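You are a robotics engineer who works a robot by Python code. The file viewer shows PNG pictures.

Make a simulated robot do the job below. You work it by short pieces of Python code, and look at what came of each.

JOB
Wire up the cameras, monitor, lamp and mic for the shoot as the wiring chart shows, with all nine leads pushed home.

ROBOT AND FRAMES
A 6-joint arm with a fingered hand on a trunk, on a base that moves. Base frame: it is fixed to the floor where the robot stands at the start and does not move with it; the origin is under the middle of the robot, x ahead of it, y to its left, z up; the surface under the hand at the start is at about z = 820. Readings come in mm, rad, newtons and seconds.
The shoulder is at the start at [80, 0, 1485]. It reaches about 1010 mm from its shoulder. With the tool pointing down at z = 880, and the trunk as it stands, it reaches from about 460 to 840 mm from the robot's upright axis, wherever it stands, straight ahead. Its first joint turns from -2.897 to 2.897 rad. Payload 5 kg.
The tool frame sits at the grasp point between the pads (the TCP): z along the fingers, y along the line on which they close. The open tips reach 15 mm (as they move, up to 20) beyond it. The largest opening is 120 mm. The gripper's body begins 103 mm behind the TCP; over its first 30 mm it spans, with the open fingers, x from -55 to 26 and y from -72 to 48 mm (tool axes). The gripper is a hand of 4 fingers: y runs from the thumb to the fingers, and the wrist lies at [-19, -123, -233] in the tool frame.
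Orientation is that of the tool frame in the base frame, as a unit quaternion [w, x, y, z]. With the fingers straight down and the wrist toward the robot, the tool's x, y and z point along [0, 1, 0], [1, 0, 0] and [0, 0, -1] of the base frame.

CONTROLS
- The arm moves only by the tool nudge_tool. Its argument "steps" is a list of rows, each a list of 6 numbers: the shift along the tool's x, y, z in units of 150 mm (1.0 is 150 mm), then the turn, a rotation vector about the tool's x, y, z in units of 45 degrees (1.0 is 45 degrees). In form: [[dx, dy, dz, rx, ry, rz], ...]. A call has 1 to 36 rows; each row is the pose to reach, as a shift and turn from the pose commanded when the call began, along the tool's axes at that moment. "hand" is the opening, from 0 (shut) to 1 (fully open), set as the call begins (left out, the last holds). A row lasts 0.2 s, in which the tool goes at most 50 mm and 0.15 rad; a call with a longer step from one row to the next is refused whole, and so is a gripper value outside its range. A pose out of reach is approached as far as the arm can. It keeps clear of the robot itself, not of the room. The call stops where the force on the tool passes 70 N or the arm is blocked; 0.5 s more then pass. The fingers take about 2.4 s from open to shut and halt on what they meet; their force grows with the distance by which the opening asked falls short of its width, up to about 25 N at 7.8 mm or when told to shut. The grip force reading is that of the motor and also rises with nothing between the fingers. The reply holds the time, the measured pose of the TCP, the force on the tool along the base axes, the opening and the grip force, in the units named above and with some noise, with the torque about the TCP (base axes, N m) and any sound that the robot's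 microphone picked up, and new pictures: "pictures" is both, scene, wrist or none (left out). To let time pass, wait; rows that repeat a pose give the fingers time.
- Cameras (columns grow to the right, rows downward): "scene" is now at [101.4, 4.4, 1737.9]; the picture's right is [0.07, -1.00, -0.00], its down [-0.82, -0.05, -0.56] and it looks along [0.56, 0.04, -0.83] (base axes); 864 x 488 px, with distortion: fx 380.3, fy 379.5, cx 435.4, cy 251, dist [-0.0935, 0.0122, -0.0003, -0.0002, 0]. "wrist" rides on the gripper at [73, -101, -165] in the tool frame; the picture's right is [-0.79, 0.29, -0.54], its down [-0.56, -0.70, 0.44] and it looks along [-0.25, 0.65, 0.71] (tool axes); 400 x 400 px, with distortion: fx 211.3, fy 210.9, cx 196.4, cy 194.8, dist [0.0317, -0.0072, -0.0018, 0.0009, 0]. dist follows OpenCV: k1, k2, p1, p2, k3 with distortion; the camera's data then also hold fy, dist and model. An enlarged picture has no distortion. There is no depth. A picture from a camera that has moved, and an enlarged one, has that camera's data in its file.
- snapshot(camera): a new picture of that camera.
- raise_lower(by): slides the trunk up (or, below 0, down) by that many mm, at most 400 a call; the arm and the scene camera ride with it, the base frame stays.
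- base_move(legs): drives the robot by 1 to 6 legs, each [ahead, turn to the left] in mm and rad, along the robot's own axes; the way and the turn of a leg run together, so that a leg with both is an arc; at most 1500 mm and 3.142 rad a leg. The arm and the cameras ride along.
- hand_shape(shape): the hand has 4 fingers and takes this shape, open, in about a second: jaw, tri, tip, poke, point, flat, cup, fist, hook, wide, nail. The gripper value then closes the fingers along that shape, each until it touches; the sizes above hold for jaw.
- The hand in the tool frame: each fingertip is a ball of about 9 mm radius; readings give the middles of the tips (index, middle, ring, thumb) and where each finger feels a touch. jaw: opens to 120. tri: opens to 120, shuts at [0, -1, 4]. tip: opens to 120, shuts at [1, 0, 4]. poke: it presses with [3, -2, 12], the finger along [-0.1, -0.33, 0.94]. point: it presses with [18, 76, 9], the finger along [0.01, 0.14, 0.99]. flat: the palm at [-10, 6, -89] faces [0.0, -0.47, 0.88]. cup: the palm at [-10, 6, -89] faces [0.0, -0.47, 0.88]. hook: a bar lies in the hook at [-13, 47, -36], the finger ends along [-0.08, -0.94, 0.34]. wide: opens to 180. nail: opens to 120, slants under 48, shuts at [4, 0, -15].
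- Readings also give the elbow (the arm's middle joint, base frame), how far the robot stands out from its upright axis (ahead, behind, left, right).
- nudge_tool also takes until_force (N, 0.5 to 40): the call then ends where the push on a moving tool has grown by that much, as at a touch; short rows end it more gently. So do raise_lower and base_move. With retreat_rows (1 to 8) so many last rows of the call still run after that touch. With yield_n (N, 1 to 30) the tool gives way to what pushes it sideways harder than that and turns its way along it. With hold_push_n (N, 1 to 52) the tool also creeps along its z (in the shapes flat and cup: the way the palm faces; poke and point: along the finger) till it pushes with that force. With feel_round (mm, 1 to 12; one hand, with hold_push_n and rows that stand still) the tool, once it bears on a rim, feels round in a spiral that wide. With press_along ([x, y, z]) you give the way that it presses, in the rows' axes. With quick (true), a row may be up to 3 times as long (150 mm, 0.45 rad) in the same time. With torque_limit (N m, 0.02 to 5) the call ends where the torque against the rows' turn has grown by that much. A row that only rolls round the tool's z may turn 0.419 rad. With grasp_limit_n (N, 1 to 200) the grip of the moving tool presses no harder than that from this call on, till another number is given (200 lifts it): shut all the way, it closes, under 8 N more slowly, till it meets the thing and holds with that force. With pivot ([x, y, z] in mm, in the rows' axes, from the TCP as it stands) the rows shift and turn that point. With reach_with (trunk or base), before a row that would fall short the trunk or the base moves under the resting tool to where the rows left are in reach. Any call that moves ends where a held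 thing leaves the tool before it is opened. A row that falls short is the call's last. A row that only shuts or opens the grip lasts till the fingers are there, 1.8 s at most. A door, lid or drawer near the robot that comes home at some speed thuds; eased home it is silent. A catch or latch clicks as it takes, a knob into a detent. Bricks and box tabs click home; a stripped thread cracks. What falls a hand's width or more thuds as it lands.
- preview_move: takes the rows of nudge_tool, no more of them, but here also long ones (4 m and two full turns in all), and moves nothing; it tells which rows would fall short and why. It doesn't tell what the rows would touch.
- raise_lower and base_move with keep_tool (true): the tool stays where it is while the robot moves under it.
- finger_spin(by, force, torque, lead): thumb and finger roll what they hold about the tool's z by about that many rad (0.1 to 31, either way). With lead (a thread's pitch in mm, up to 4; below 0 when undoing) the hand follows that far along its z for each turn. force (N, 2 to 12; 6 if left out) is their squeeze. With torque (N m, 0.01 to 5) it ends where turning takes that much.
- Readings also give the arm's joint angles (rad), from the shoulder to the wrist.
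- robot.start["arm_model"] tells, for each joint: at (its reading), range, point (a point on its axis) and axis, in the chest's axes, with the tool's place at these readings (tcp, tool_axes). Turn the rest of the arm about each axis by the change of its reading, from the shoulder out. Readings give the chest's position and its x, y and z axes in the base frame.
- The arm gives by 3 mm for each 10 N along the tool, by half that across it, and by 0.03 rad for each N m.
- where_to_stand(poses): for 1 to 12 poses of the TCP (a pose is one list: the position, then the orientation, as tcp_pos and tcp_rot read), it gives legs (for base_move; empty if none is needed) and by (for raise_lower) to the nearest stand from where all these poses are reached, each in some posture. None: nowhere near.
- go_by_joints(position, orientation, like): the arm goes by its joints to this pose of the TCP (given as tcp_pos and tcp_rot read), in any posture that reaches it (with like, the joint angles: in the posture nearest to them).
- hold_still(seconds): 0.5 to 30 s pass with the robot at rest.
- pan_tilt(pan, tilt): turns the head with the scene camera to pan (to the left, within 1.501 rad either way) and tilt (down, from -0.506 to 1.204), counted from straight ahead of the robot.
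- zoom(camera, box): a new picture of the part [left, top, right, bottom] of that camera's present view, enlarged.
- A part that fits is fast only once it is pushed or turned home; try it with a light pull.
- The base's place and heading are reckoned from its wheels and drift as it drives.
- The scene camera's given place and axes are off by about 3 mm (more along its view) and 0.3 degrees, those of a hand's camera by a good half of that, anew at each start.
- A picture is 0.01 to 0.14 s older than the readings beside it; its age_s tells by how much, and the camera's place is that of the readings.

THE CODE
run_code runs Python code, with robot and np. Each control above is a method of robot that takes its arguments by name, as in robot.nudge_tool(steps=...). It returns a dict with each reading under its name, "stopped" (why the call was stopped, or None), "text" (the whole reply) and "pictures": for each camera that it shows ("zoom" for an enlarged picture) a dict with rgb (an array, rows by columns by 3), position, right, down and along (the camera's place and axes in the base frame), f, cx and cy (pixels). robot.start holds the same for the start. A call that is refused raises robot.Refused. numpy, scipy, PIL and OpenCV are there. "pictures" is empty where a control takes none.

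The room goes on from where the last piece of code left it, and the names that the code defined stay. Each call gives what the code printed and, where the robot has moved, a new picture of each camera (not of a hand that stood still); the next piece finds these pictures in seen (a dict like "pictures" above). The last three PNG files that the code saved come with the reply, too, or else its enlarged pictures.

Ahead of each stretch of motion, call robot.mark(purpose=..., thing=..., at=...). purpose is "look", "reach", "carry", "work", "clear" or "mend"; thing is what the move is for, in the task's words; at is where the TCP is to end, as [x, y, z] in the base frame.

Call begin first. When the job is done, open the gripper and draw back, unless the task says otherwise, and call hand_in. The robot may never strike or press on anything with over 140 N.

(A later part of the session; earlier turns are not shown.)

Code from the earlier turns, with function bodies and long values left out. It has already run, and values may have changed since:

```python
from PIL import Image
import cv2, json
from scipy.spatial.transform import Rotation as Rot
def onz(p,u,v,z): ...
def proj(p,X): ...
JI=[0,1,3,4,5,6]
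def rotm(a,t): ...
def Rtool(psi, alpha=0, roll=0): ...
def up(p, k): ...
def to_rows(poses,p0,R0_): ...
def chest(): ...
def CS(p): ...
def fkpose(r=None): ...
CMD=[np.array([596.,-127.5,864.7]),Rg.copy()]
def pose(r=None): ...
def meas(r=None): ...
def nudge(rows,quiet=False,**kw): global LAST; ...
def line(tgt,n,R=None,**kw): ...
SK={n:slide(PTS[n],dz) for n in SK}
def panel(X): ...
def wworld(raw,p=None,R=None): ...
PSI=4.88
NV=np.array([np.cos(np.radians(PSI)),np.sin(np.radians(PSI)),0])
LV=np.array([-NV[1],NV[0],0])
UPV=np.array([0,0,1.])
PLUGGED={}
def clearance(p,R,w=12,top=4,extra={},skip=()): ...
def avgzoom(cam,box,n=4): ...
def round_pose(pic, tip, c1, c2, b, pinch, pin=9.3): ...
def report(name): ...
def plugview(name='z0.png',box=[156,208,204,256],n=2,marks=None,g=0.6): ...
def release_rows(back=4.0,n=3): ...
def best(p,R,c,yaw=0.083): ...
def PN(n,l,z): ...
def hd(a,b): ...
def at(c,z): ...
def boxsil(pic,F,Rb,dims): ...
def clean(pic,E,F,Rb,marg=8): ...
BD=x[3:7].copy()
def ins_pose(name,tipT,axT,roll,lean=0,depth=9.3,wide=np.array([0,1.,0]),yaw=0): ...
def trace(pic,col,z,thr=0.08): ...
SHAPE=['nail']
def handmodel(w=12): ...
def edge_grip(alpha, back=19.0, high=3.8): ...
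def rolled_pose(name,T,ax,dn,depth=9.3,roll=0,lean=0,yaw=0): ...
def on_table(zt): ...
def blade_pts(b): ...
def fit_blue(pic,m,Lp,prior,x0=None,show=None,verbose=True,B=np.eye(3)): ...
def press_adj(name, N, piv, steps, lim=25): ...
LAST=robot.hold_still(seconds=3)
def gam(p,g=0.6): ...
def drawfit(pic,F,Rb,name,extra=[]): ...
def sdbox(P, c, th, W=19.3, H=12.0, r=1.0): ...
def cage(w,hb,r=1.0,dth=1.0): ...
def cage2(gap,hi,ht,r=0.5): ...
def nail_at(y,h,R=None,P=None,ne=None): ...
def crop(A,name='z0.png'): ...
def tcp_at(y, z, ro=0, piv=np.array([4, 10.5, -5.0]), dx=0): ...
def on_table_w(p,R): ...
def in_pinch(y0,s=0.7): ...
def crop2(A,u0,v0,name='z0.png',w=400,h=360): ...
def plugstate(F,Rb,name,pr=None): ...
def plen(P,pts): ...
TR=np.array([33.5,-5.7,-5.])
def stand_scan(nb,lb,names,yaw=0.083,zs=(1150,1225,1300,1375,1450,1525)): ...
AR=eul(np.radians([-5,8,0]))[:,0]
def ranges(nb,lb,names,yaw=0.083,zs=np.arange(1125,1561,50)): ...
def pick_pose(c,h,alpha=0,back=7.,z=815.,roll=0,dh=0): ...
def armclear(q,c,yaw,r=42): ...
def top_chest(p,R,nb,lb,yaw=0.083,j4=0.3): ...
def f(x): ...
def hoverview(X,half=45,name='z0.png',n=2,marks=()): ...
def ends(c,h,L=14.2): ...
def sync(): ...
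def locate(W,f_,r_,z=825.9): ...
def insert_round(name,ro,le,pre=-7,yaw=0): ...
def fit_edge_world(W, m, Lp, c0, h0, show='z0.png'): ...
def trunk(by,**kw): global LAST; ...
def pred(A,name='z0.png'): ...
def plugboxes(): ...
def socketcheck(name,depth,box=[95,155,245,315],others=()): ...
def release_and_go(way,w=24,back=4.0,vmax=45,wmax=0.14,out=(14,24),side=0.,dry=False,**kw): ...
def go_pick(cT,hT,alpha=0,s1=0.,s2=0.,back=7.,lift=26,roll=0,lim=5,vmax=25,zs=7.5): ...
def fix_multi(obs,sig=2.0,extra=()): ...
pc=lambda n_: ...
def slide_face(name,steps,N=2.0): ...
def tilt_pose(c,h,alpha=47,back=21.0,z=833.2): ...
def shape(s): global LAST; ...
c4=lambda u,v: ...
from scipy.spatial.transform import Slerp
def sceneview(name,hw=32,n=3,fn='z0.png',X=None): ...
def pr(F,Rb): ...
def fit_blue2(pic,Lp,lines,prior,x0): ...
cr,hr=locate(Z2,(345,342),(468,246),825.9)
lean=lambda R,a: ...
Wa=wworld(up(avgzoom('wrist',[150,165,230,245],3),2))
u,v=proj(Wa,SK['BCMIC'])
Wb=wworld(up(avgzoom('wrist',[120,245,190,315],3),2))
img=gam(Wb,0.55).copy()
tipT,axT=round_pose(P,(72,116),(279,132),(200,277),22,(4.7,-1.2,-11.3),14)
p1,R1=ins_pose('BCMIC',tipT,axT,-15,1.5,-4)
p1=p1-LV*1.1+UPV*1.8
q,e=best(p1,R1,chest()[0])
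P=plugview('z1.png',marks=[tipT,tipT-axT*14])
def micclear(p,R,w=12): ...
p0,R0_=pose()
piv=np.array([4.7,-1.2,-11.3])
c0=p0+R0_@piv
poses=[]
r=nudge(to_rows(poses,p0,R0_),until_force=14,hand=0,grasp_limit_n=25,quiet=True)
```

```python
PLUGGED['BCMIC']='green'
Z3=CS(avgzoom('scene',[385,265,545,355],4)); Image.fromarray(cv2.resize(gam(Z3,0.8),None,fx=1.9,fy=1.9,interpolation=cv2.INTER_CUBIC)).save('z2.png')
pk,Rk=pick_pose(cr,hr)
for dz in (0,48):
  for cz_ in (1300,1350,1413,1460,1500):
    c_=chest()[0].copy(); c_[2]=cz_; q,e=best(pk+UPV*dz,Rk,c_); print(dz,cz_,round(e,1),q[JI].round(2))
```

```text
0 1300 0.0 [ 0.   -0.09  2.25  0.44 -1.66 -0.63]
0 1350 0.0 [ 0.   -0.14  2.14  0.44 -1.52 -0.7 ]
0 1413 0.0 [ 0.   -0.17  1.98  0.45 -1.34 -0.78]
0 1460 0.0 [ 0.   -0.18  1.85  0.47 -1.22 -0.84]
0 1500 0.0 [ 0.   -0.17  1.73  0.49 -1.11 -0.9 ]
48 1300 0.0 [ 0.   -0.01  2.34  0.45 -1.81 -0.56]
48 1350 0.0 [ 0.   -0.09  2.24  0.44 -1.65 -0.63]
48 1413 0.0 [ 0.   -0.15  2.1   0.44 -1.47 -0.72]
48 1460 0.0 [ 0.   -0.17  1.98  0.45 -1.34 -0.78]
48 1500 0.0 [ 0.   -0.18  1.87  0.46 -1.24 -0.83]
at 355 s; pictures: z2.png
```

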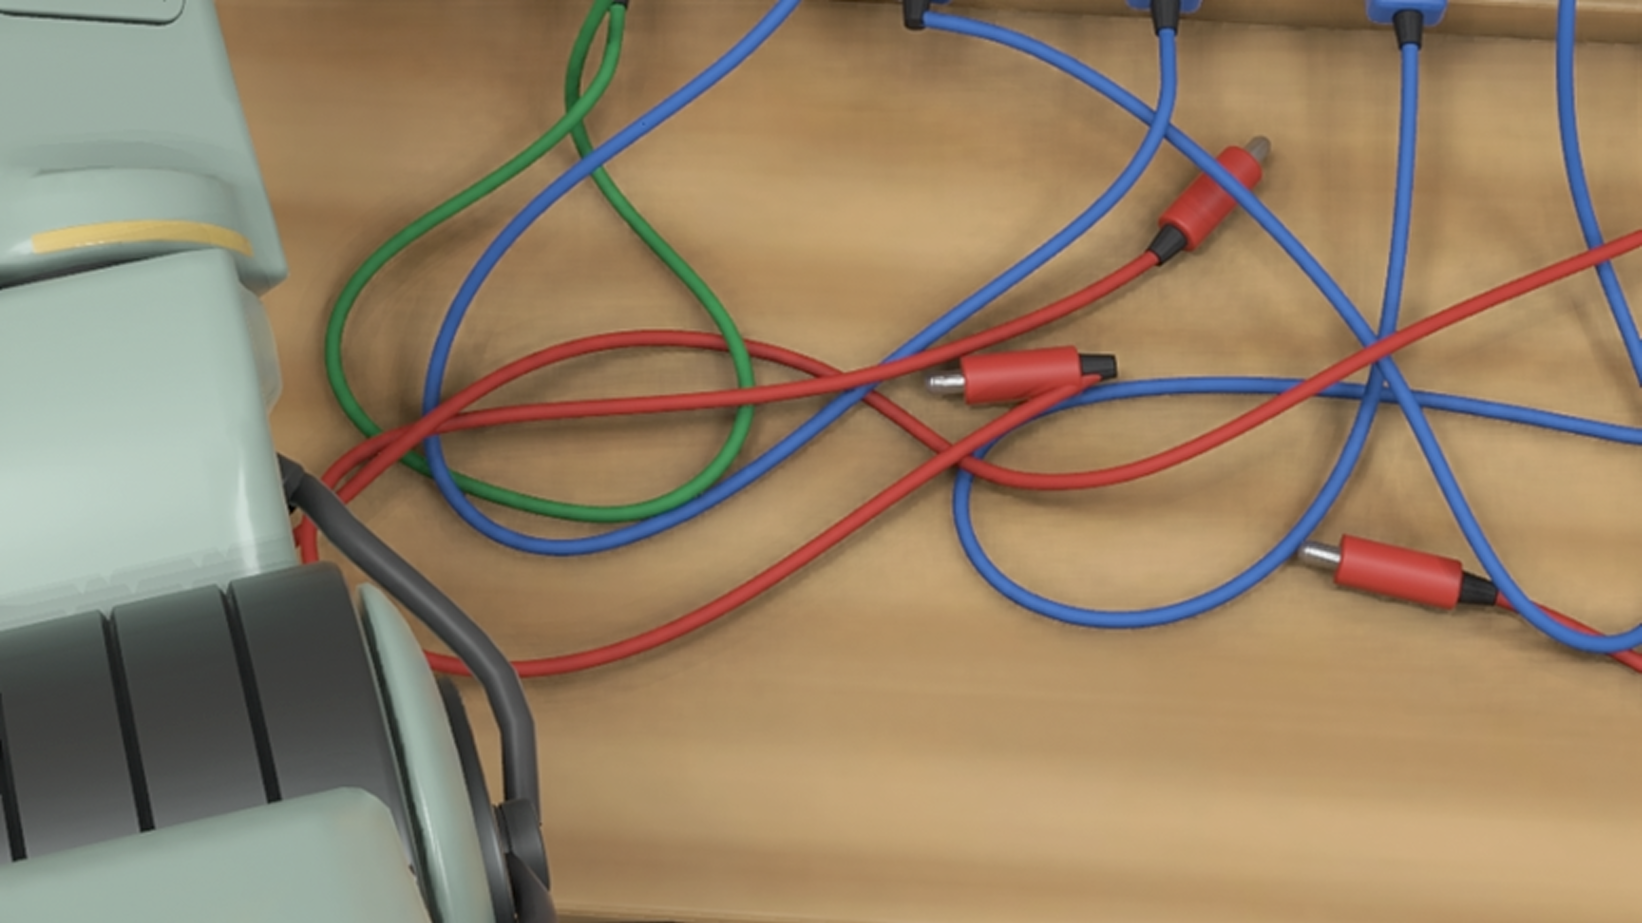

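```python
Z4=CS(avgzoom('scene',[468,262,532,298],5)); Image.fromarray(cv2.resize(gam(Z4,0.8),None,fx=1.8,fy=1.8,interpolation=cv2.INTER_CUBIC)).save('z0.png')
Z5=CS(avgzoom('scene',[458,282,522,318],5)); Image.fromarray(cv2.resize(gam(Z5,0.8),None,fx=1.8,fy=1.8,interpolation=cv2.INTER_CUBIC)).save('z1.png')
k9=lambda u,v:((u+0.5)/1.9-0.5,(v+0.5)/1.9-0.5)
c2,h2=locate(Z3,k9(1243,163),k9(1176,236)); c1,h1=locate(Z3,k9(964,380),k9(1078,372))
print([ (j['range']) for j in robot.start['arm_model']['joints']] if isinstance(robot.start['arm_model'],dict) and 'joints' in robot.start['arm_model'] else robot.start['arm_model'])
SHAPE[0]='tip'
for al in (15,25,35,47):
    p,R=tilt_pose(c2,h2,al,21,830.3); print(al,clearance(p,R,22,3))
    for cz_ in (1350,1413,1480):
        c_=chest()[0].copy(); c_[2]=cz_; q,e=best(p,R,c_); print('   ',cz_,round(e,1),q[JI].round(2))
SHAPE[0]='nail'
```

```text
[704.2 -88.8 825.9] [-65.4 -74.  825.9] hd -33.7 len 28.3
[648.  -45.6 825.9] [-117.8  -26.2  825.9] hd 103.0 len 28.0
{'at': [0.89274, 0.61139, 0.0, 1.87361, 0.53791, -1.98444, -0.54576], 'range': [[-2.86234, 2.86234], [-1.15192, 2.16421], [0.0, 0.0], [0.03491, 2.56563], [-2.86234, 2.86234], [-2.00713, 2.00713], [-3.00197, 3.00197]], 'point': [[79.9, 0.2, 105.1], [79.9, 0.2, 0.1], [123.9, -54.4, -99.9], [246.4, -206.5, -311.0], [307.3, -282.1, -248.5], [395.8, -391.9, -65.4], [437.9, -391.9, -121.3]], 'axis': [[0.0001, -0.0001, -1.0], [-0.7788, -0.6273, 0.0], [0.0, 0.0, 0.0], [-0.7788, -0.6273, 0.0], [0.3829, -0.4753, 0.7921], [-0.4142, -0.8548, -0.3127], [0.6021, 0.0003, -0.7984]], 'slides': [False, False, False, False, False, False, False], 'tcp': [518.8, -372.4, -298.4], 'tool_axes': [[-0.0002, 1.0, 0.0002], [1.0, 0.0002, 0.0004], [0.0004, 0.0002, -1.0]]}
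15 [(1.2, 'index', 'table'), (1.9, 'thumb', 'table'), (2.0, 'cam', 'BChump')]
    1350 8.6 [-0.02  0.33  1.56 -0.74 -2.01  2.05]
    1413 0.0 [-0.02  0.33  1.39 -0.69 -1.91  2.17]
    1480 0.0 [-0.02  0.35  1.17 -0.65 -1.75  2.3 ]
25 [(1.3, 'index', 'table'), (1.8, 'thumb', 'table'), (17.6, 'thumb', 'relief SWB')]
    1350 0.0 [-0.07  0.27  1.61 -0.81 -1.95  2.17]
    1413 0.0 [-0.07  0.26  1.45 -0.77 -1.82  2.3 ]
    1480 0.0 [-0.07  0.27  1.23 -0.74 -1.67  2.44]
35 [(1.4, 'index', 'table'), (1.6, 'thumb', 'table'), (19.4, 'curled', 'table')]
    1350 0.0 [-0.12  0.2   1.64 -0.89 -1.85  2.31]
    1413 0.0 [-0.12  0.19  1.46 -0.86 -1.73  2.45]
    1480 0.0 [-0.12  0.22  1.24 -0.85 -1.6   2.61]
47 [(1.4, 'thumb', 'table'), (1.5, 'index', 'table'), (6.9, 'curled', 'table')]
    1350 0.0 [-0.17  0.14  1.62 -1.01 -1.73  2.51]
    1413 0.0 [-0.17  0.14  1.43 -0.99 -1.63  2.67]
    1480 0.0 [-0.17  0.18  1.18 -0.99 -1.51  2.85]
at 355 s; pictures: z0.png, z1.png
```

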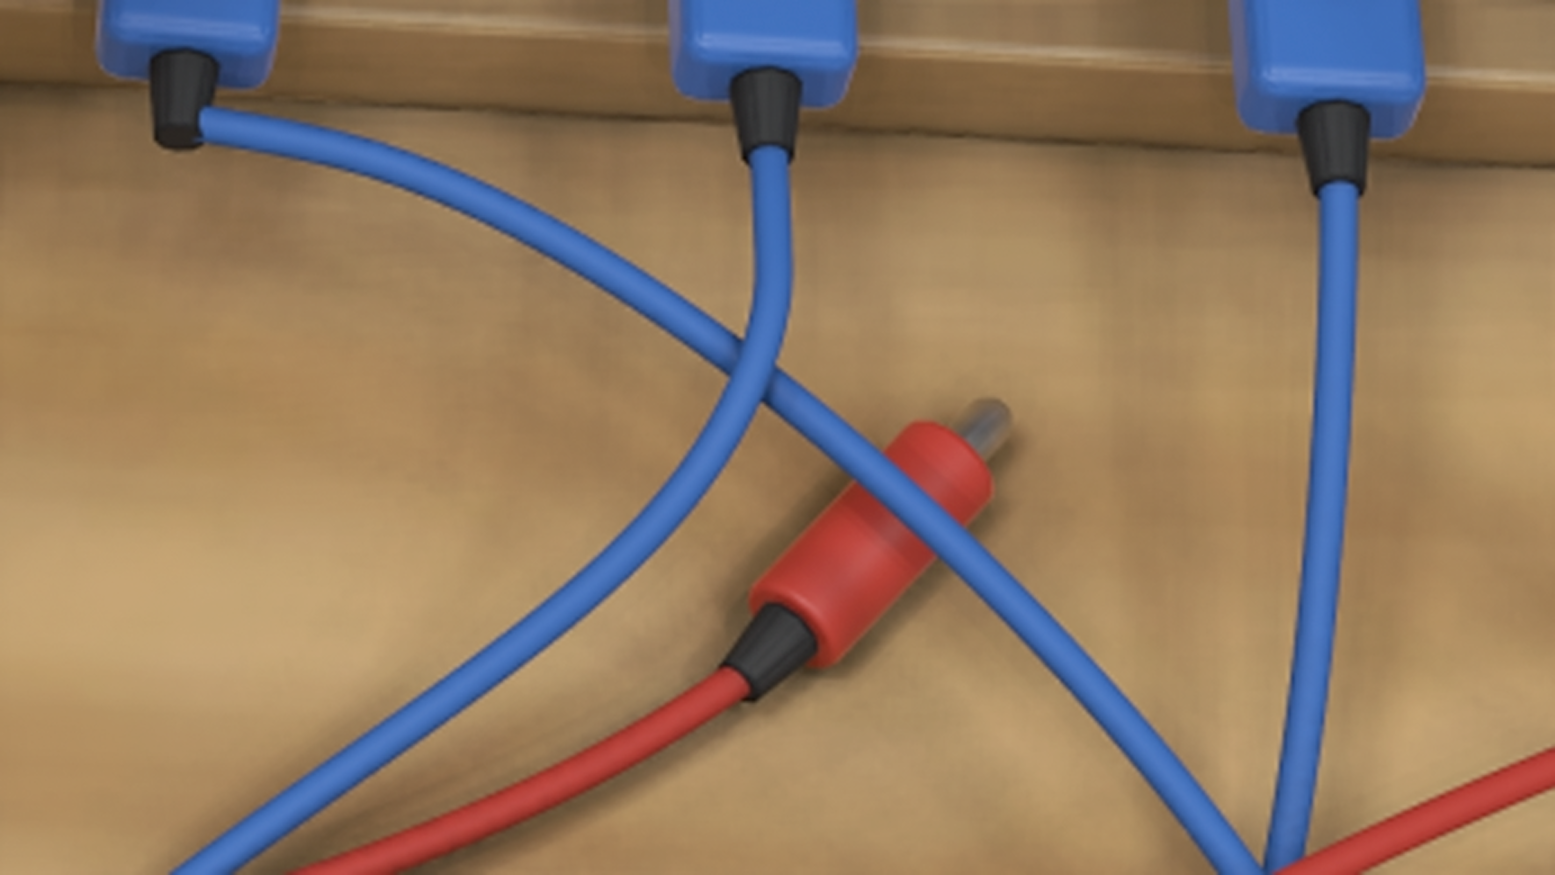

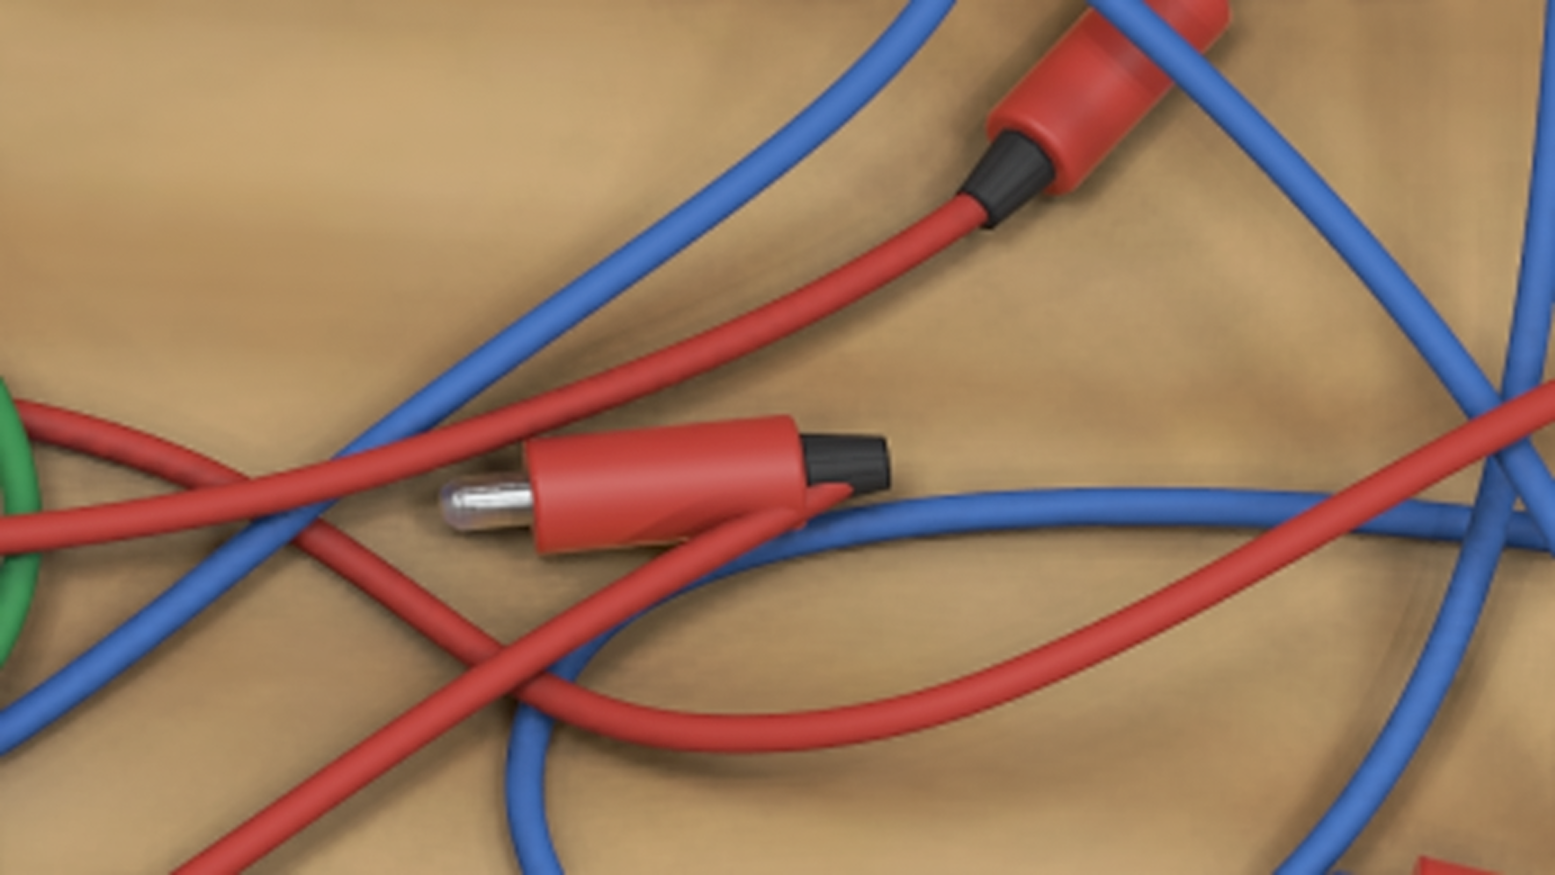

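```python
p0,R0_=pose()
pk,Rk=tilt_pose(c2,h2,25,22,830.3); ph=pk+UPV*62-NV*32
sl=Slerp([0,1],Rot.from_matrix([R0_,Rk]))
way=[(PN(-40,48,962),lean(sl(0.1).as_matrix(),8)),(PN(-80,-20,950),lean(sl(0.6).as_matrix(),6)),(ph,Rk)]
release_and_go(way,w=20,back=5,dry=True,out=(10,26))
SHAPE[0]='tip'; print(clearance(ph,Rk,120,3),panel(ph))
for nm,sp in handmodel(120).items():
    if nm=='thumb': print([panel(ph+Rk@s).round(0) for s,r_ in sp[::3]])
SHAPE[0]='nail'
rel=release_rows(5); print([clearance(p,R,20,1) for p,R in rel])
```

```text
rows 12 ik err 0.7 qmin [-0.32  0.2   1.28 -0.99 -2.01  1.66] qmax [-0.07  0.49  1.76 -0.82 -1.92  2.15] clear [(23.9, 'thumb', 'relief BCMIC'), (41.6, 'thumb', 'relief BCMIC')]
[(34.2, 'thumb', 'relief SWA'), (37.1, 'thumb', 'plug SWA'), (38.3, 'thumb', 'relief BCVID')] [-106.154  -68.306  895.279]
[array([-62., -16., 893.]), array([-60.,   3., 910.]), array([-72.,   5., 931.]), array([-89.,  -1., 953.]), array([-111.,  -16.,  978.])]
[[(-0.7, 'index', 'plug BCMIC')], [(-0.7, 'index', 'plug BCMIC')], [(-0.7, 'index', 'plug BCMIC')]]
at 355 s; pictures: none, as the robot has not moved
```

```python
way=[(PN(-38,48,960),lean(sl(0.1).as_matrix(),12)),(PN(-78,-20,945),lean(sl(0.6).as_matrix(),9)),(ph,Rk)]
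robot.mark(purpose='clear',thing='green plug in black camera MIC, then on to the loose red lead',at=[float(v) for v in ph])
r=release_and_go(way,w=20,back=5,out=(10,26))
shape('tip')
W2=hoverview(c2,half=55,marks=ends(c2,h2),name='z1.png')
_=sceneview('BCMIC')
```

```text
rows 12 ik err 0.0 qmin [-0.32  0.2   1.28 -0.99 -1.98  1.66] qmax [-0.07  0.49  1.77 -0.82 -1.92  2.15] clear [(21.5, 'thumb', 'plug BCMIC'), (36.3, 'thumb', 'relief BCMIC')]
t 357.7 p [663.6 -87.5 895.7] F [-0.5, -0.2, 0.4] T [0.0, 0.02, 0.02] w 21.6 ff 0.0 stop None
   tips [4.0, 20.9, -14.6] [2.7, -19.7, -16.6] q [-0.068, 0.19, 0.0, 1.723, -0.815, -1.967, 2.15]
   > joints allow a turn about the tool's z of: [0.0, -4.014]
   cmd [663.152 -86.592 895.279] fk [663.499 -87.893 895.808] dR [ 0.1   -0.257  0.127]
sync preview [663.5 -87.1 895.5] meas [663.5 -87.7 895.8] dR [-0.02  0.06  0.09]
tip 117.5 [[0.2, 68.0, 3.1], [-11.5, -5.4, -56.3], [-32.7, -10.1, -66.0], [0.8, -68.4, 3.4]]
mark [263.9 352.6]
mark [317.2 372.5]
mark [481.8 434. ]
mark [534.7 453.7]
socket px [647.3 367. ] px/mm n,l,z [array([ 0.27, -6.33]), array([-7.99, -0.41]), array([ 0.36, -4.88])]
at 359 s; pictures: scene, wrist, z1.png, z0.png
```

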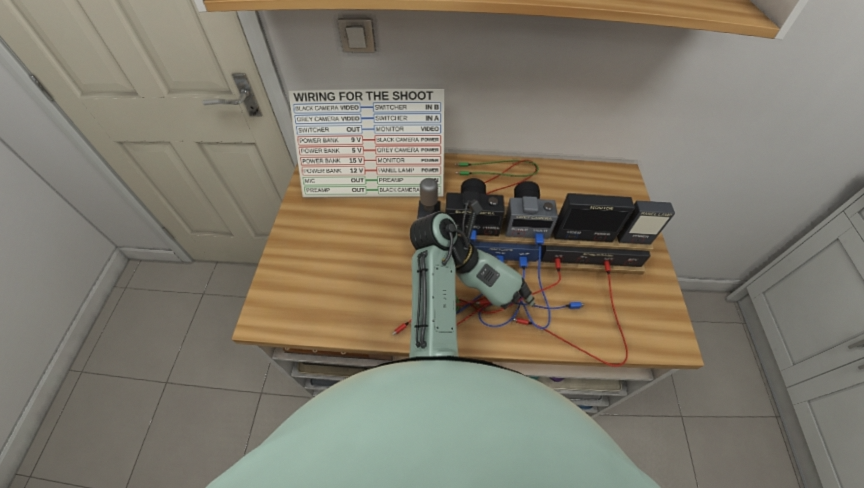

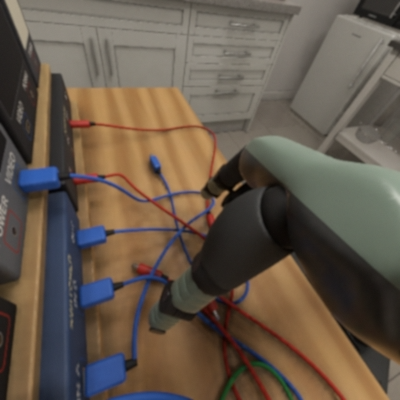

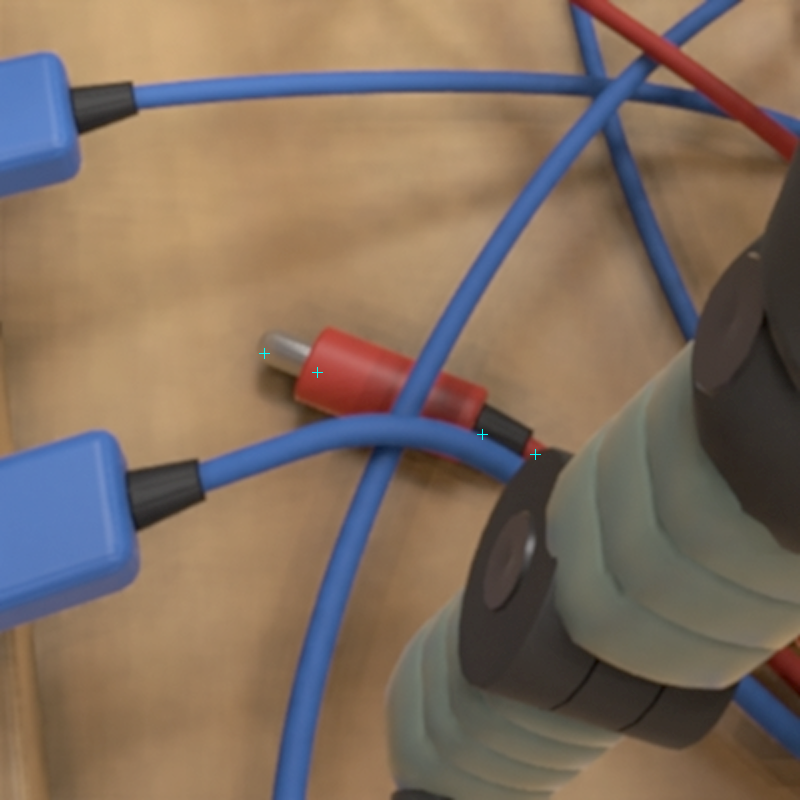

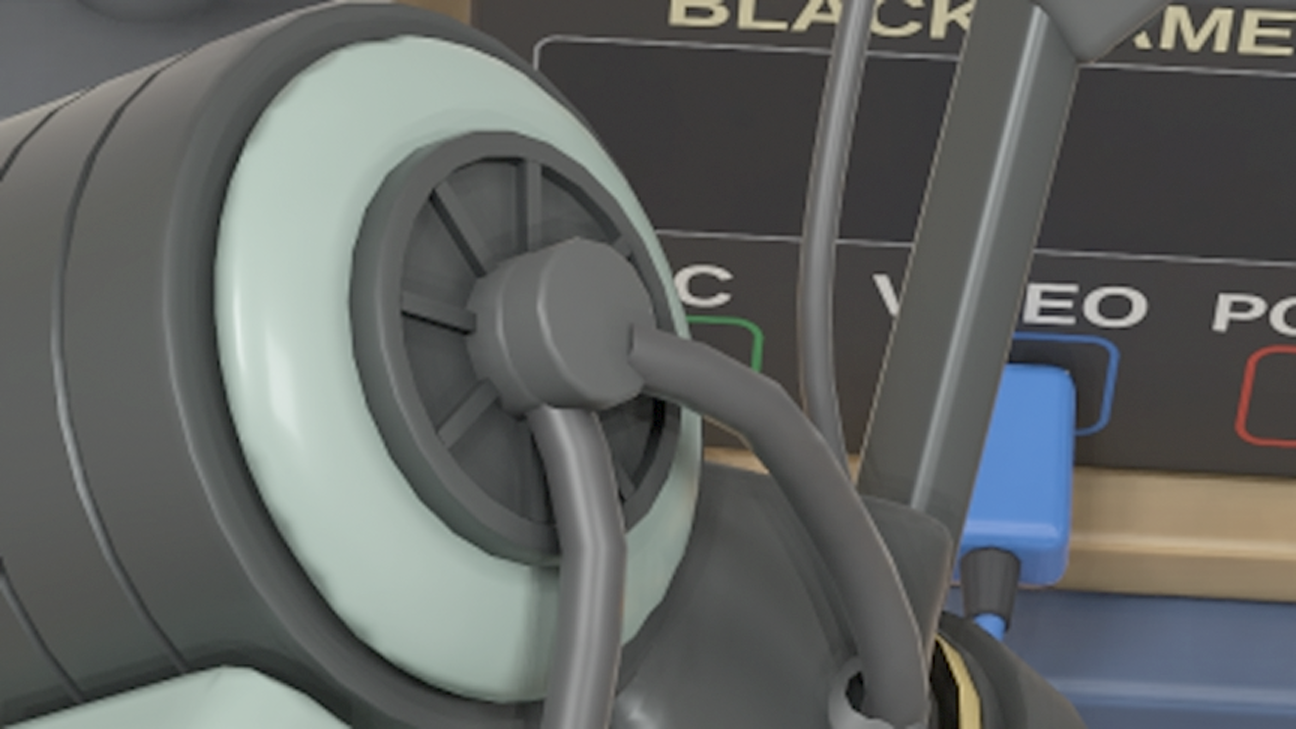

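```python
c2w,h2w=locate(W2,(314,364),(473,426))
off=c2w-c2
k18=lambda u,v:((u+0.5)/1.8-0.5,(v+0.5)/1.8-0.5)
def tri_curve(Z,pts,W,poly,off):
    poly=np.array(poly,float); out=[]
    for uv in pts:
        bestd=None
        for z in np.arange(820,870,0.25):
            X=onz(Z,*k18(*uv),z)+off; w=proj(W,X)
            A=poly[:-1];B=poly[1:];t=np.clip(((w-A)*(B-A)).sum(1)/((B-A)**2).sum(1),0,1); dd=np.linalg.norm(A+(B-A)*t[:,None]-w,axis=1).min()
            if bestd is None or dd<bestd[0]: bestd=(dd,X)
        out.append(bestd)
    return out
Rp=Rtool(h2w,0); Fp=c2w+Rp[:,0]*14
for nm,a,b in [('SWB',[(770,160),(773,260),(762,340),(735,420),(680,490),(600,570)],[(205,475),(280,448),(350,430),(410,430),(470,445),(520,470),(600,520)]),('SWA',[(560,250),(700,335),(800,410),(900,495),(1000,590),(1130,740)],[(290,790),(310,660),(350,540),(390,440),(420,380),(470,290),(540,190),(610,100)])]:
    for dd,X in tri_curve(Z4,a,W2,b,off): print(nm,round(dd,1),'along from front, toward index, z',np.r_[(Rp.T@(X-Fp))[:2],X[2]].round(1))
for nm,Z,pts,z in [('SWBrear',Z4,[(500,645),(400,720),(200,870)],829),('own',Z4,[(740,690),(600,760),(400,840)],825)]:
    for uv in pts:
        X=onz(Z,*k18(*uv),z)+off; print(nm,np.r_[(Rp.T@(X-Fp))[:2],X[2]].round(1))
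for uv in [(890,462),(800,465),(660,480)]:
    X=onz(Z5,*k18(*uv),826)+off; print('r1',(Rp.T@(X-Fp))[:2].round(1))
```

```text
[705.  -90.3 825.9] [-64.8 -75.6 825.9] hd -34.5 len 27.7
SWB 0.1 along from front, toward index, z [ -2.1 -28.3 859. ]
SWB 0.0 along from front, toward index, z [-12.3 -20.3 860. ]
SWB 0.2 along from front, toward index, z [-20.3 -15.4 859. ]
SWB 0.1 along from front, toward index, z [-27.9 -12.5 855.5]
SWB 0.2 along from front, toward index, z [-37.6 -12.  853.7]
SWB 0.1 along from front, toward index, z [-49.2 -12.9 850.7]
SWA 0.0 along from front, toward index, z [-23.4 -39.  854.2]
SWA 0.2 along from front, toward index, z [-21.7 -21.7 854.5]
SWA 0.2 along from front, toward index, z [-21.2  -8.7 853.5]
SWA 0.1 along from front, toward index, z [-22.   5. 853.]
SWA 0.2 along from front, toward index, z [-24.1  19.4 853.2]
SWA 0.2 along from front, toward index, z [-27.3  39.  850. ]
SWBrear [-52.1 -20.6 829. ]
SWBrear [-66.3 -22.7 829. ]
SWBrear [-94.3 -26.8 829. ]
own [-36.9   0.4 825. ]
own [-53.6  -5.3 825. ]
own [-75.4 -14.8 825. ]
r1 [-66.6  11.7]
r1 [-73.3   5.1]
r1 [-84.6  -4.5]
at 359 s; pictures: none, as the robot has not moved
```

```python
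Rk=Rtool(h2w,28,2.5); PT=np.array([0.6,-1.2,4.6])
def pp(al,la,z,R=Rk): return at(Fp+Rp[:,0]*al+Rp[:,1]*la,z)-R@PT,R
print('index side check',(Rk@np.array([0,1.,0])).round(3))
robot.mark(purpose='reach',thing='red lead plug for black camera POWER',at=[float(v) for v in pp(-22,0,830)[0]])
r=line(pp(-50,19,876)[0],9,R=Rk,hand=21/120,quiet=True); tp=np.array(r['fingertips']); print(r['width'],tp[0],tp[3])
p0,R0_=pose()
poses=[pp(-47,19,862),pp(-44,18,850),pp(-42,14,843),pp(-39,7,839),pp(-33,2,836),pp(-26,1,835),pp(-22.5,1,834.5)]
print([clearance(p,R,21,1)[0] for p,R in poses[-3:]])
r=nudge(to_rows(poses,p0,R0_),until_force=4,quiet=True); print(r['stopped'],r['contact_force'],r.get('touch'))
W2b=hoverview(c2w,half=50,marks=ends(c2w,h2w),name='z1.png')
```

```text
index side check [-0.566 -0.824 -0.044]
27.5 [ 0.9 18.4  5.3] [  0.2 -23.7   3.7]
[(7.2, 'index', 'table'), (6.2, 'index', 'table'), (5.7, 'index', 'table')]
None [-1.2, -1.2, -0.8] None
mark [227.9 345. ]
mark [295.6 367.3]
mark [506.6 436.9]
mark [574.8 459.4]
at 364 s; pictures: scene, wrist, z1.png
```

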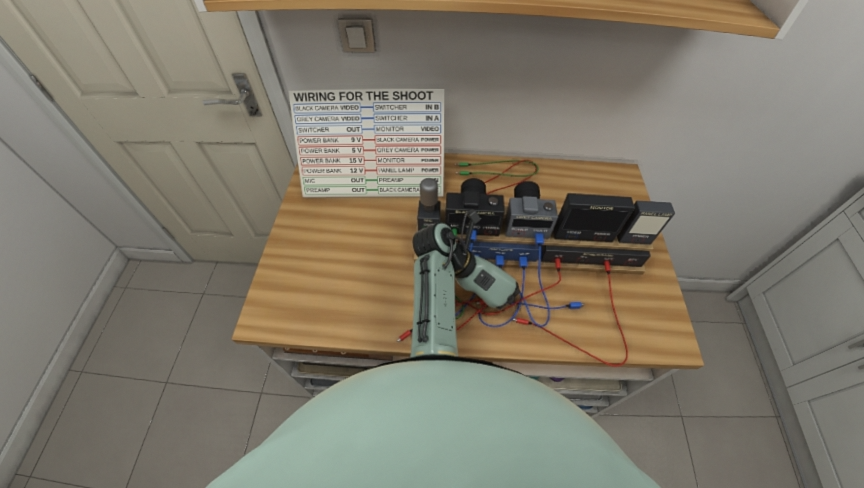

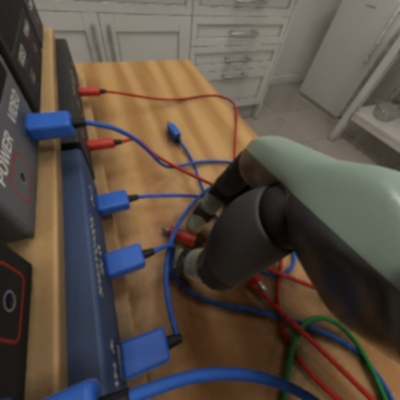

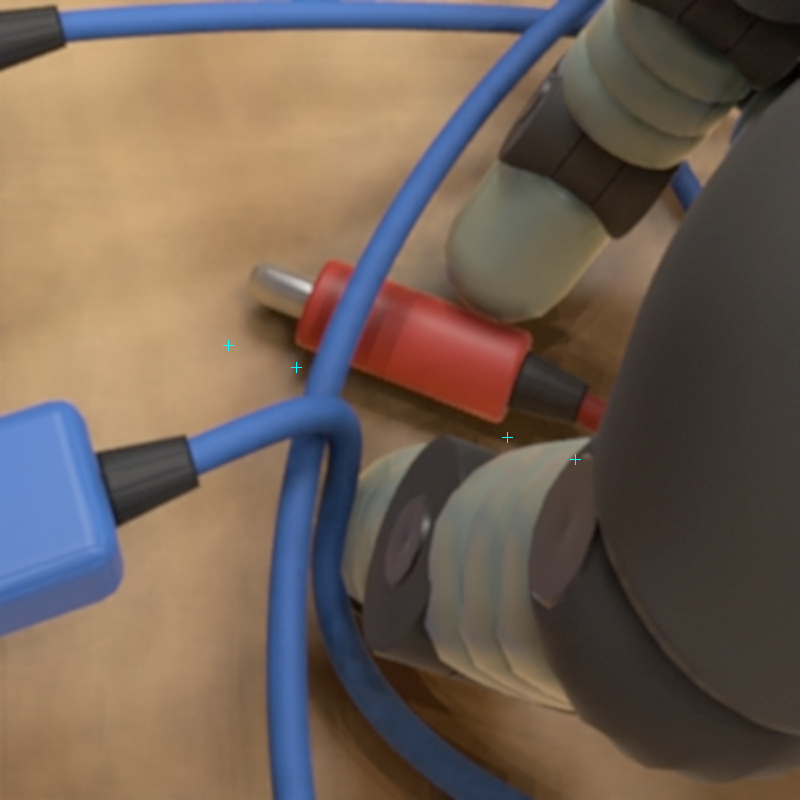

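```python
c2x,h2x=locate(W2b,(316,302),(517,377)); Rq=Rtool(h2x,0); Fq=c2x+Rq[:,0]*14
tp=np.array(LAST['fingertips']); p0,R0_=pose()
for i in (0,3): X=p0+R0_@tp[i]; print(i,np.r_[(Rq.T@(X-Fq))[:2],X[2]].round(1))
print(meas()[0]-p0, LAST['width'])
```

```text
[700.8 -98.4 825.9] [-69.6 -83.2 825.9] hd -37.1 len 28.2
0 [-23.   12.5 833.3]
3 [-26.  -27.1 836.3]
Traceback (most recent call last):
  File "code247", line 4, in <module>
    print(meas()[0]-p0, LAST['width'])
          ~~~~^^
  File "code24", line 8, in meas
    p1,R1=pose(r); p2,R2=fkpose(r)
                         ~~~~~~^^^
  File "code23", line 10, in fkpose
    pp,RR,_=fk(np.array(r['joint angles'])); return CA@pp+np.array(r['chest position']),Rot.from_matrix(CA@RR).as_matrix()
            ~~^^^^^^^^^^^^^^^^^^^^^^^^^^^^^
  File "code5", line 15, in fk
    pts[j]=R@PT[j]+t
           ~^~~~~~
ValueError: matmul: Input operand 1 does not have enough dimensions (has 0, gufunc core with signature (n?,k),(k,m?)->(n?,m?) requires 1)
at 364 s; pictures: none, as the robot has not moved
```

```python
PTP=np.array([0.6,-1.2,4.6])
PT=np.array(robot.start['arm_model']['point'],float)
def pp(al,la,z,R=Rk): return at(Fp+Rp[:,0]*al+Rp[:,1]*la,z)-R@PTP,R
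print(fkpose()[0],pose(LAST)[0],CMD[0], LAST['width'])
```

```text
[693.919 -85.726 838.13 ] [693.2 -85.8 838.2] [694.406 -85.946 838.224] 20.7
at 364 s; pictures: none, as the robot has not moved
```

```python
Rk=Rtool(h2x,28,1.0); Fp,Rp=Fq,Rq
def pp(al,la,z): return at(Fp+Rp[:,0]*al+Rp[:,1]*la,z)-Rk@PTP,Rk
p0,R0_=pose()
poses=[pp(-22.5,-2,834),pp(-21.5,1,832.5)]+[pp(-21.5,1,832.5-1.5*k) for k in range(1,5)]
r=nudge(to_rows(poses,p0,R0_),until_force=3,quiet=True); CMD[1]=Rk; print(r['stopped'],r['contact_force'],r.get('touch'),(CMD[0]+Rk@PTP).round(1))
r=nudge([[0,0,0,0,0,0]],hand=0,grasp_limit_n=7,hold_push_n=2.5,press_along=[float(v) for v in Rk.T@np.array([0,0,-1.])],quiet=True); CMD[1]=Rk
print('shut: w',r['width'],'ff',r['finger_force'],'touch',r.get('touch'),(CMD[0]+Rk@PTP).round(1),r['contact_force'],r['fingertips'][0],r['fingertips'][3])
P=plugview('z1.png',box=[160,212,216,268])
```

```text
stopped in row 5: the force on the tool changed by as much as was asked; the commanded pose now lies on the row's line, as far along as the tool got [0.0, -0.5, 1.5] [None, None, None, [-6.8, -22.9, 14.2]] [694.2 -94.5 832.4]
shut: w 0.4 ff 4.9 touch [[-0.5, 4.3, 9.2], None, None, [-1.0, -5.9, 8.5]] [694.  -94.6 833.4] [0.3, -0.1, 3.7] [1.3, 9.0, 4.6] [-1.0, -11.8, 3.8]
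at 367 s; pictures: scene, wrist, z1.png
```

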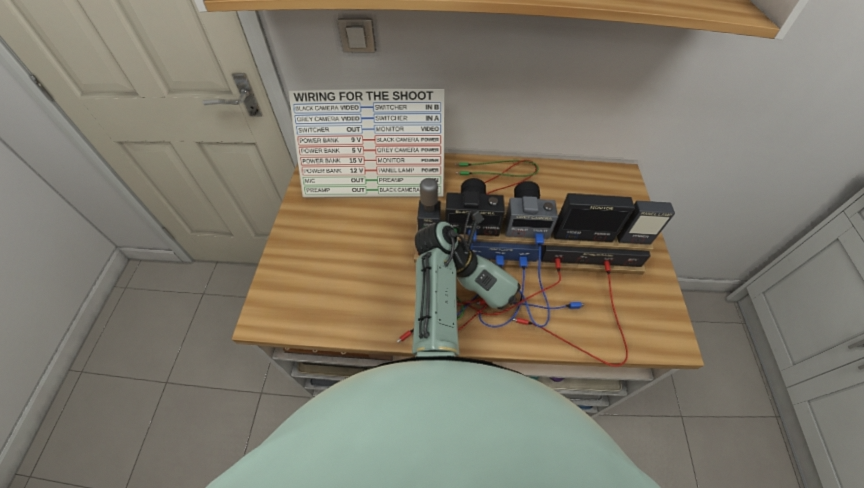

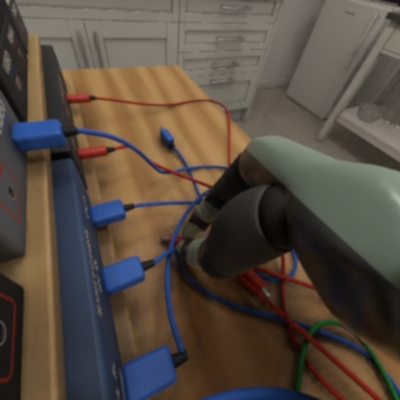

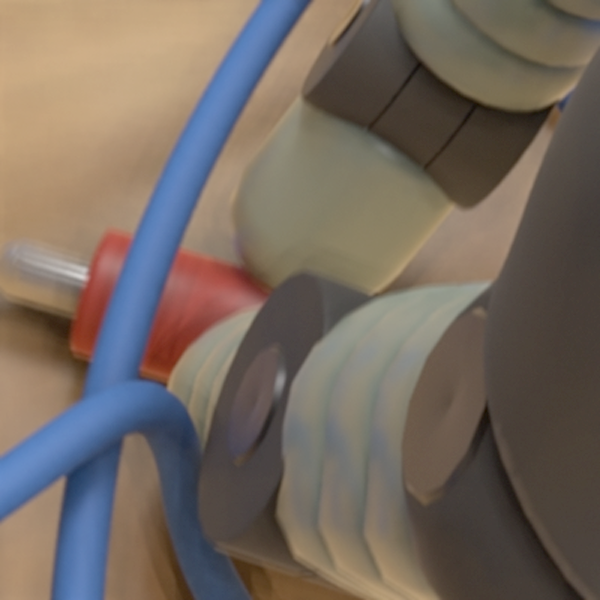

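```python
P=plugview('z1.png',box=[156,212,216,272],n=3); print(LAST['text'])
Wn=wworld(up(avgzoom('wrist',[220,230,340,350],2),2)); Image.fromarray(gam(Wn,0.7)).save('z0.png')
```

```text
clock: 366.9
tcp_pos: [691.6, -93.6, 837.2]
tcp_rot: [0.073, 0.919, -0.311, 0.231]
contact_force: [0.3, -0.1, 3.7]
ft_torque: [0.03, -0.01, 0.02]
width: 0.4
finger_force: 4.9
shape: tip
fingertips: [[1.3, 9.0, 4.6], [-10.4, -5.0, -60.7], [-32.9, -7.7, -71.2], [-1.0, -11.8, 3.8]]
touch: [[-0.5, 4.3, 9.2], -, -, [-1.0, -5.9, 8.5]]
joint angles: [-0.058, 0.241, 0.0, 1.466, -0.784, -1.827, 2.368]
elbow: [326.4, 33.1, 1028.9]
joints allow a turn about the tool's z of: [0.698, -1.92]
trunk travel left (down, up): [-693.0, 147.0]
robot x, y, heading: [111.7, 1.8, 0.086]
stands out: [650.0, 296.0, 338.0, 338.0]
chest position: [111.1, 4.3, 1413.6]
chest axes: [[0.9966, 0.0828, 0.0001], [-0.0828, 0.9966, -0.0002], [-0.0002, 0.0001, 1.0]]
head pan, tilt: [0.066, 0.972]
at 367 s; pictures: z1.png, z0.png
```

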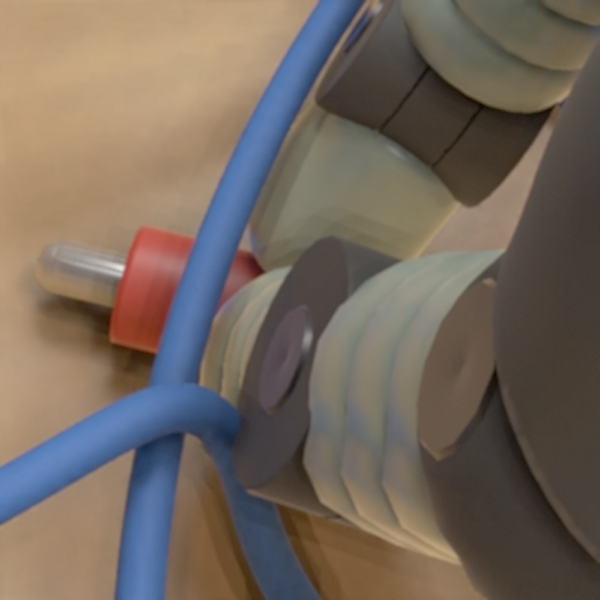

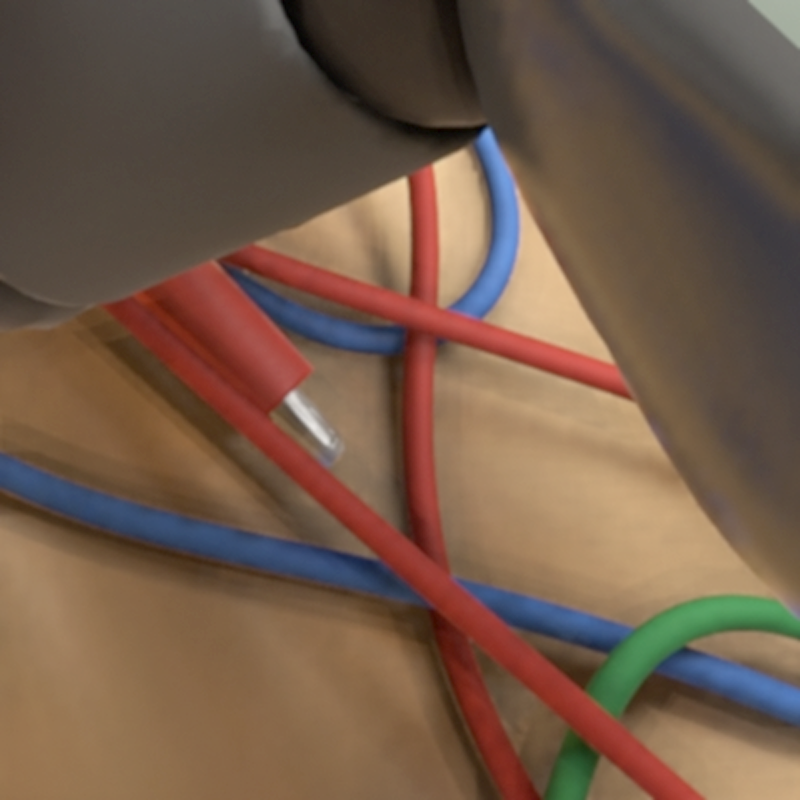

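```python
Rold=Rtool(h2w,0); Fold=c2w+Rold[:,0]*14
p0,R0_=pose(); c0=p0+R0_@PTP; tgt=at(Fold+Rold[:,0]*-40+Rold[:,1]*18,c0[2]); print(panel(c0),panel(tgt))
poses=[]
for s_ in (0.15,0.35,0.55,0.75,0.92,1.0):
    R=rotm(UPV,np.radians(10*s_))@R0_; poses.append((c0+(tgt-c0)*s_-R@PTP,R))
robot.mark(purpose='mend',thing='slide the red plug out from under the blue cords',at=[float(v) for v in poses[-1][0]])
r=nudge(to_rows(poses,p0,R0_),quiet=True,hold_push_n=2.0,press_along=[float(v) for v in R0_.T@np.array([0,0,-1.])]); CMD[1]=poses[-1][1]
print(r['stopped'],'w',r['width'],'ff',r['finger_force'],'touch',r.get('touch'),(CMD[0]+CMD[1]@PTP).round(1),r['contact_force'],r['fingertips'][0],r['fingertips'][3])
P=plugview('z1.png',box=[150,205,220,275],n=2)
```

```text
[-76.08  -78.904 833.437] [-96.325 -73.02  833.437]
None w 0.0 ff 4.9 touch [[1.2, 1.1, 6.4], None, None, [0.4, -3.3, 7.3]] [674.7 -91.2 835.9] [2.1, -0.4, 2.2] [3.0, 4.3, 3.8] [1.2, -8.2, 3.2]
at 369 s; pictures: scene, wrist, z1.png
```

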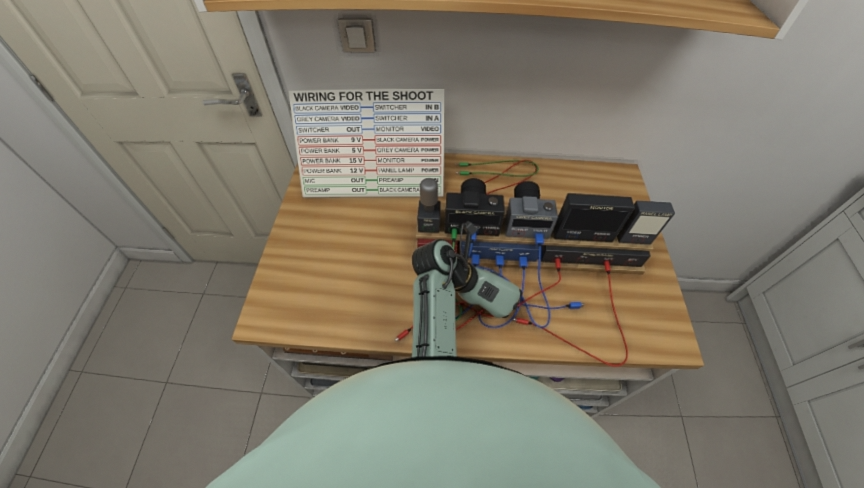

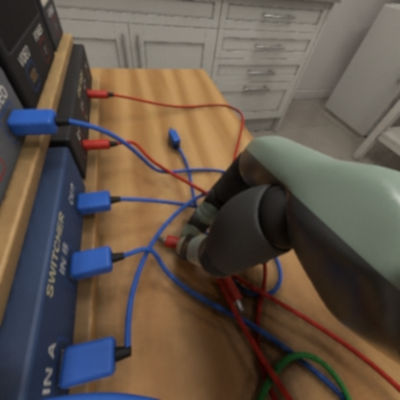

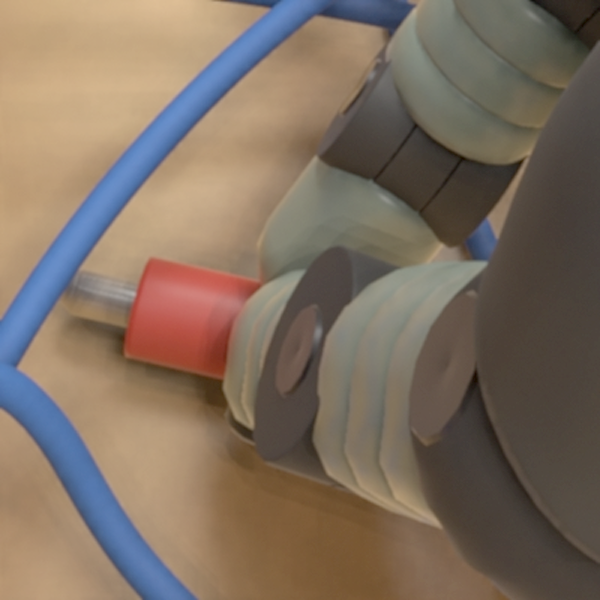

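```python
Wq=wworld(up(avgzoom('wrist',[150,205,220,275],2),1.5),*meas())
Fq=onz(Wq,139,309,825.9); Tq=onz(Wq,75,296,825.9); print(Fq,hd(Tq,Fq)); hq=-26; cq=Fq-Rtool(hq,0)[:,0]*14
SHAPE[0]='nail'
for al in (5,8,12):
    p,R=pick_pose(cq,hq,al); print(al,clearance(p,R,22,4))
    for cz_ in (1413,1450,1483,1510):
        c_=chest()[0].copy(); c_[2]=cz_; print('   ',cz_,[(round(e,1),q[[3,5,6]].round(2)) for q,e in (best(p+UPV*dz,R,c_) for dz in (0,35,60))])
for ro in (15,25,35):
    for le in (0,6):
        p,R=ins_pose('BCPOW',TR,AR,ro,le,9.3); c_=chest()[0].copy(); c_[2]=1483; q,e=best(p,R,c_); print(ro,le,round(e,1),q[JI].round(2),clearance(p,R,12,3),clearance(p-NV*6,R,22,1))
SHAPE[0]='tip'
```

```text
[696.291 -99.927 825.9  ] -20.091829901573973
5 [(-3.3, 'cam', 'BC'), (0.9, 'thumb', 'table'), (1.1, 'index', 'table'), (9.8, 'cam', 'BChump')]
    1413 [(np.float64(0.0), array([ 1.4 , -1.91,  1.95])), (np.float64(0.0), array([ 1.49, -1.99,  1.88])), (np.float64(9.2), array([ 1.57, -2.01,  1.84]))]
    1450 [(np.float64(0.0), array([ 1.28, -1.83,  2.02])), (np.float64(0.0), array([ 1.39, -1.91,  1.95])), (np.float64(0.0), array([ 1.46, -1.97,  1.91]))]
    1483 [(np.float64(0.0), array([ 1.17, -1.74,  2.08])), (np.float64(0.0), array([ 1.29, -1.83,  2.01])), (np.float64(0.0), array([ 1.37, -1.89,  1.97]))]
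    1510 [(np.float64(0.0), array([ 1.06, -1.67,  2.13])), (np.float64(0.0), array([ 1.2 , -1.76,  2.06])), (np.float64(0.0), array([ 1.28, -1.83,  2.02]))]
8 [(0.8, 'thumb', 'table'), (1.2, 'index', 'table'), (4.2, 'cam', 'BC'), (13.9, 'cam', 'BChump')]
    1413 [(np.float64(0.0), array([ 1.43, -1.89,  1.98])), (np.float64(0.0), array([ 1.52, -1.96,  1.92])), (np.float64(2.4), array([ 1.58, -2.01,  1.87]))]
    1450 [(np.float64(0.0), array([ 1.32, -1.8 ,  2.05])), (np.float64(0.0), array([ 1.42, -1.88,  1.98])), (np.float64(0.0), array([ 1.49, -1.94,  1.94]))]
    1483 [(np.float64(0.0), array([ 1.2 , -1.72,  2.11])), (np.float64(0.0), array([ 1.32, -1.8 ,  2.05])), (np.float64(0.0), array([ 1.4 , -1.86,  2.  ]))]
    1510 [(np.float64(0.0), array([ 1.09, -1.64,  2.16])), (np.float64(0.0), array([ 1.23, -1.74,  2.1 ])), (np.float64(0.0), array([ 1.32, -1.8 ,  2.05]))]
12 [(0.7, 'thumb', 'table'), (1.3, 'index', 'table'), (14.4, 'cam', 'BC'), (21.3, 'curled', 'table')]
    1413 [(np.float64(0.0), array([ 1.46, -1.85,  2.03])), (np.float64(0.0), array([ 1.56, -1.92,  1.96])), (np.float64(0.0), array([ 1.61, -1.98,  1.91]))]
    1450 [(np.float64(0.0), array([ 1.35, -1.76,  2.1 ])), (np.float64(0.0), array([ 1.46, -1.84,  2.03])), (np.float64(0.0), array([ 1.52, -1.9 ,  1.98]))]
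    1483 [(np.float64(0.0), array([ 1.24, -1.68,  2.16])), (np.float64(0.0), array([ 1.36, -1.77,  2.09])), (np.float64(0.0), array([ 1.43, -1.82,  2.05]))]
    1510 [(np.float64(0.0), array([ 1.13, -1.61,  2.21])), (np.float64(0.0), array([ 1.27, -1.7 ,  2.14])), (np.float64(0.0), array([ 1.35, -1.76,  2.1 ]))]
15 0 0.0 [ 0.06  0.39  1.42 -0.39 -1.71  1.57] [(5.2, 'thumb', 'plug BCVID'), (8.2, 'thumb', 'BC'), (11.6, 'thumb', 'relief BCVID')] [(4.3, 'thumb', 'plug BCVID')]
15 6 0.0 [ 0.07  0.33  1.5  -0.38 -1.62  1.61] [(2.6, 'thumb', 'plug BCVID'), (8.1, 'thumb', 'relief BCVID'), (9.3, 'index', 'shelf')] [(1.2, 'thumb', 'plug BCVID')]
25 0 0.0 [ 0.14  0.41  1.42 -0.21 -1.73  1.53] [(8.5, 'thumb', 'BC'), (8.8, 'index', 'shelf'), (10.7, 'thumb', 'plug BCVID')] [(9.8, 'thumb', 'plug BCVID')]
25 6 0.0 [ 0.15  0.34  1.5  -0.19 -1.64  1.54] [(6.0, 'index', 'shelf'), (8.1, 'thumb', 'plug BCVID'), (12.4, 'index', 'BC')] [(7.3, 'thumb', 'plug BCVID')]
35 0 0.0 [ 0.22  0.43  1.39 -0.03 -1.75  1.49] [(5.2, 'index', 'shelf'), (8.1, 'thumb', 'BC'), (11.4, 'index', 'low')] [(9.8, 'index', 'low')]
35 6 0.0 [ 0.24  0.36  1.47 -0.01 -1.66  1.49] [(2.7, 'index', 'shelf'), (7.8, 'index', 'low'), (12.2, 'index', 'BC')] [(5.9, 'index', 'low')]
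at 369 s; pictures: 876_zoom.png, 877_zoom.png
```

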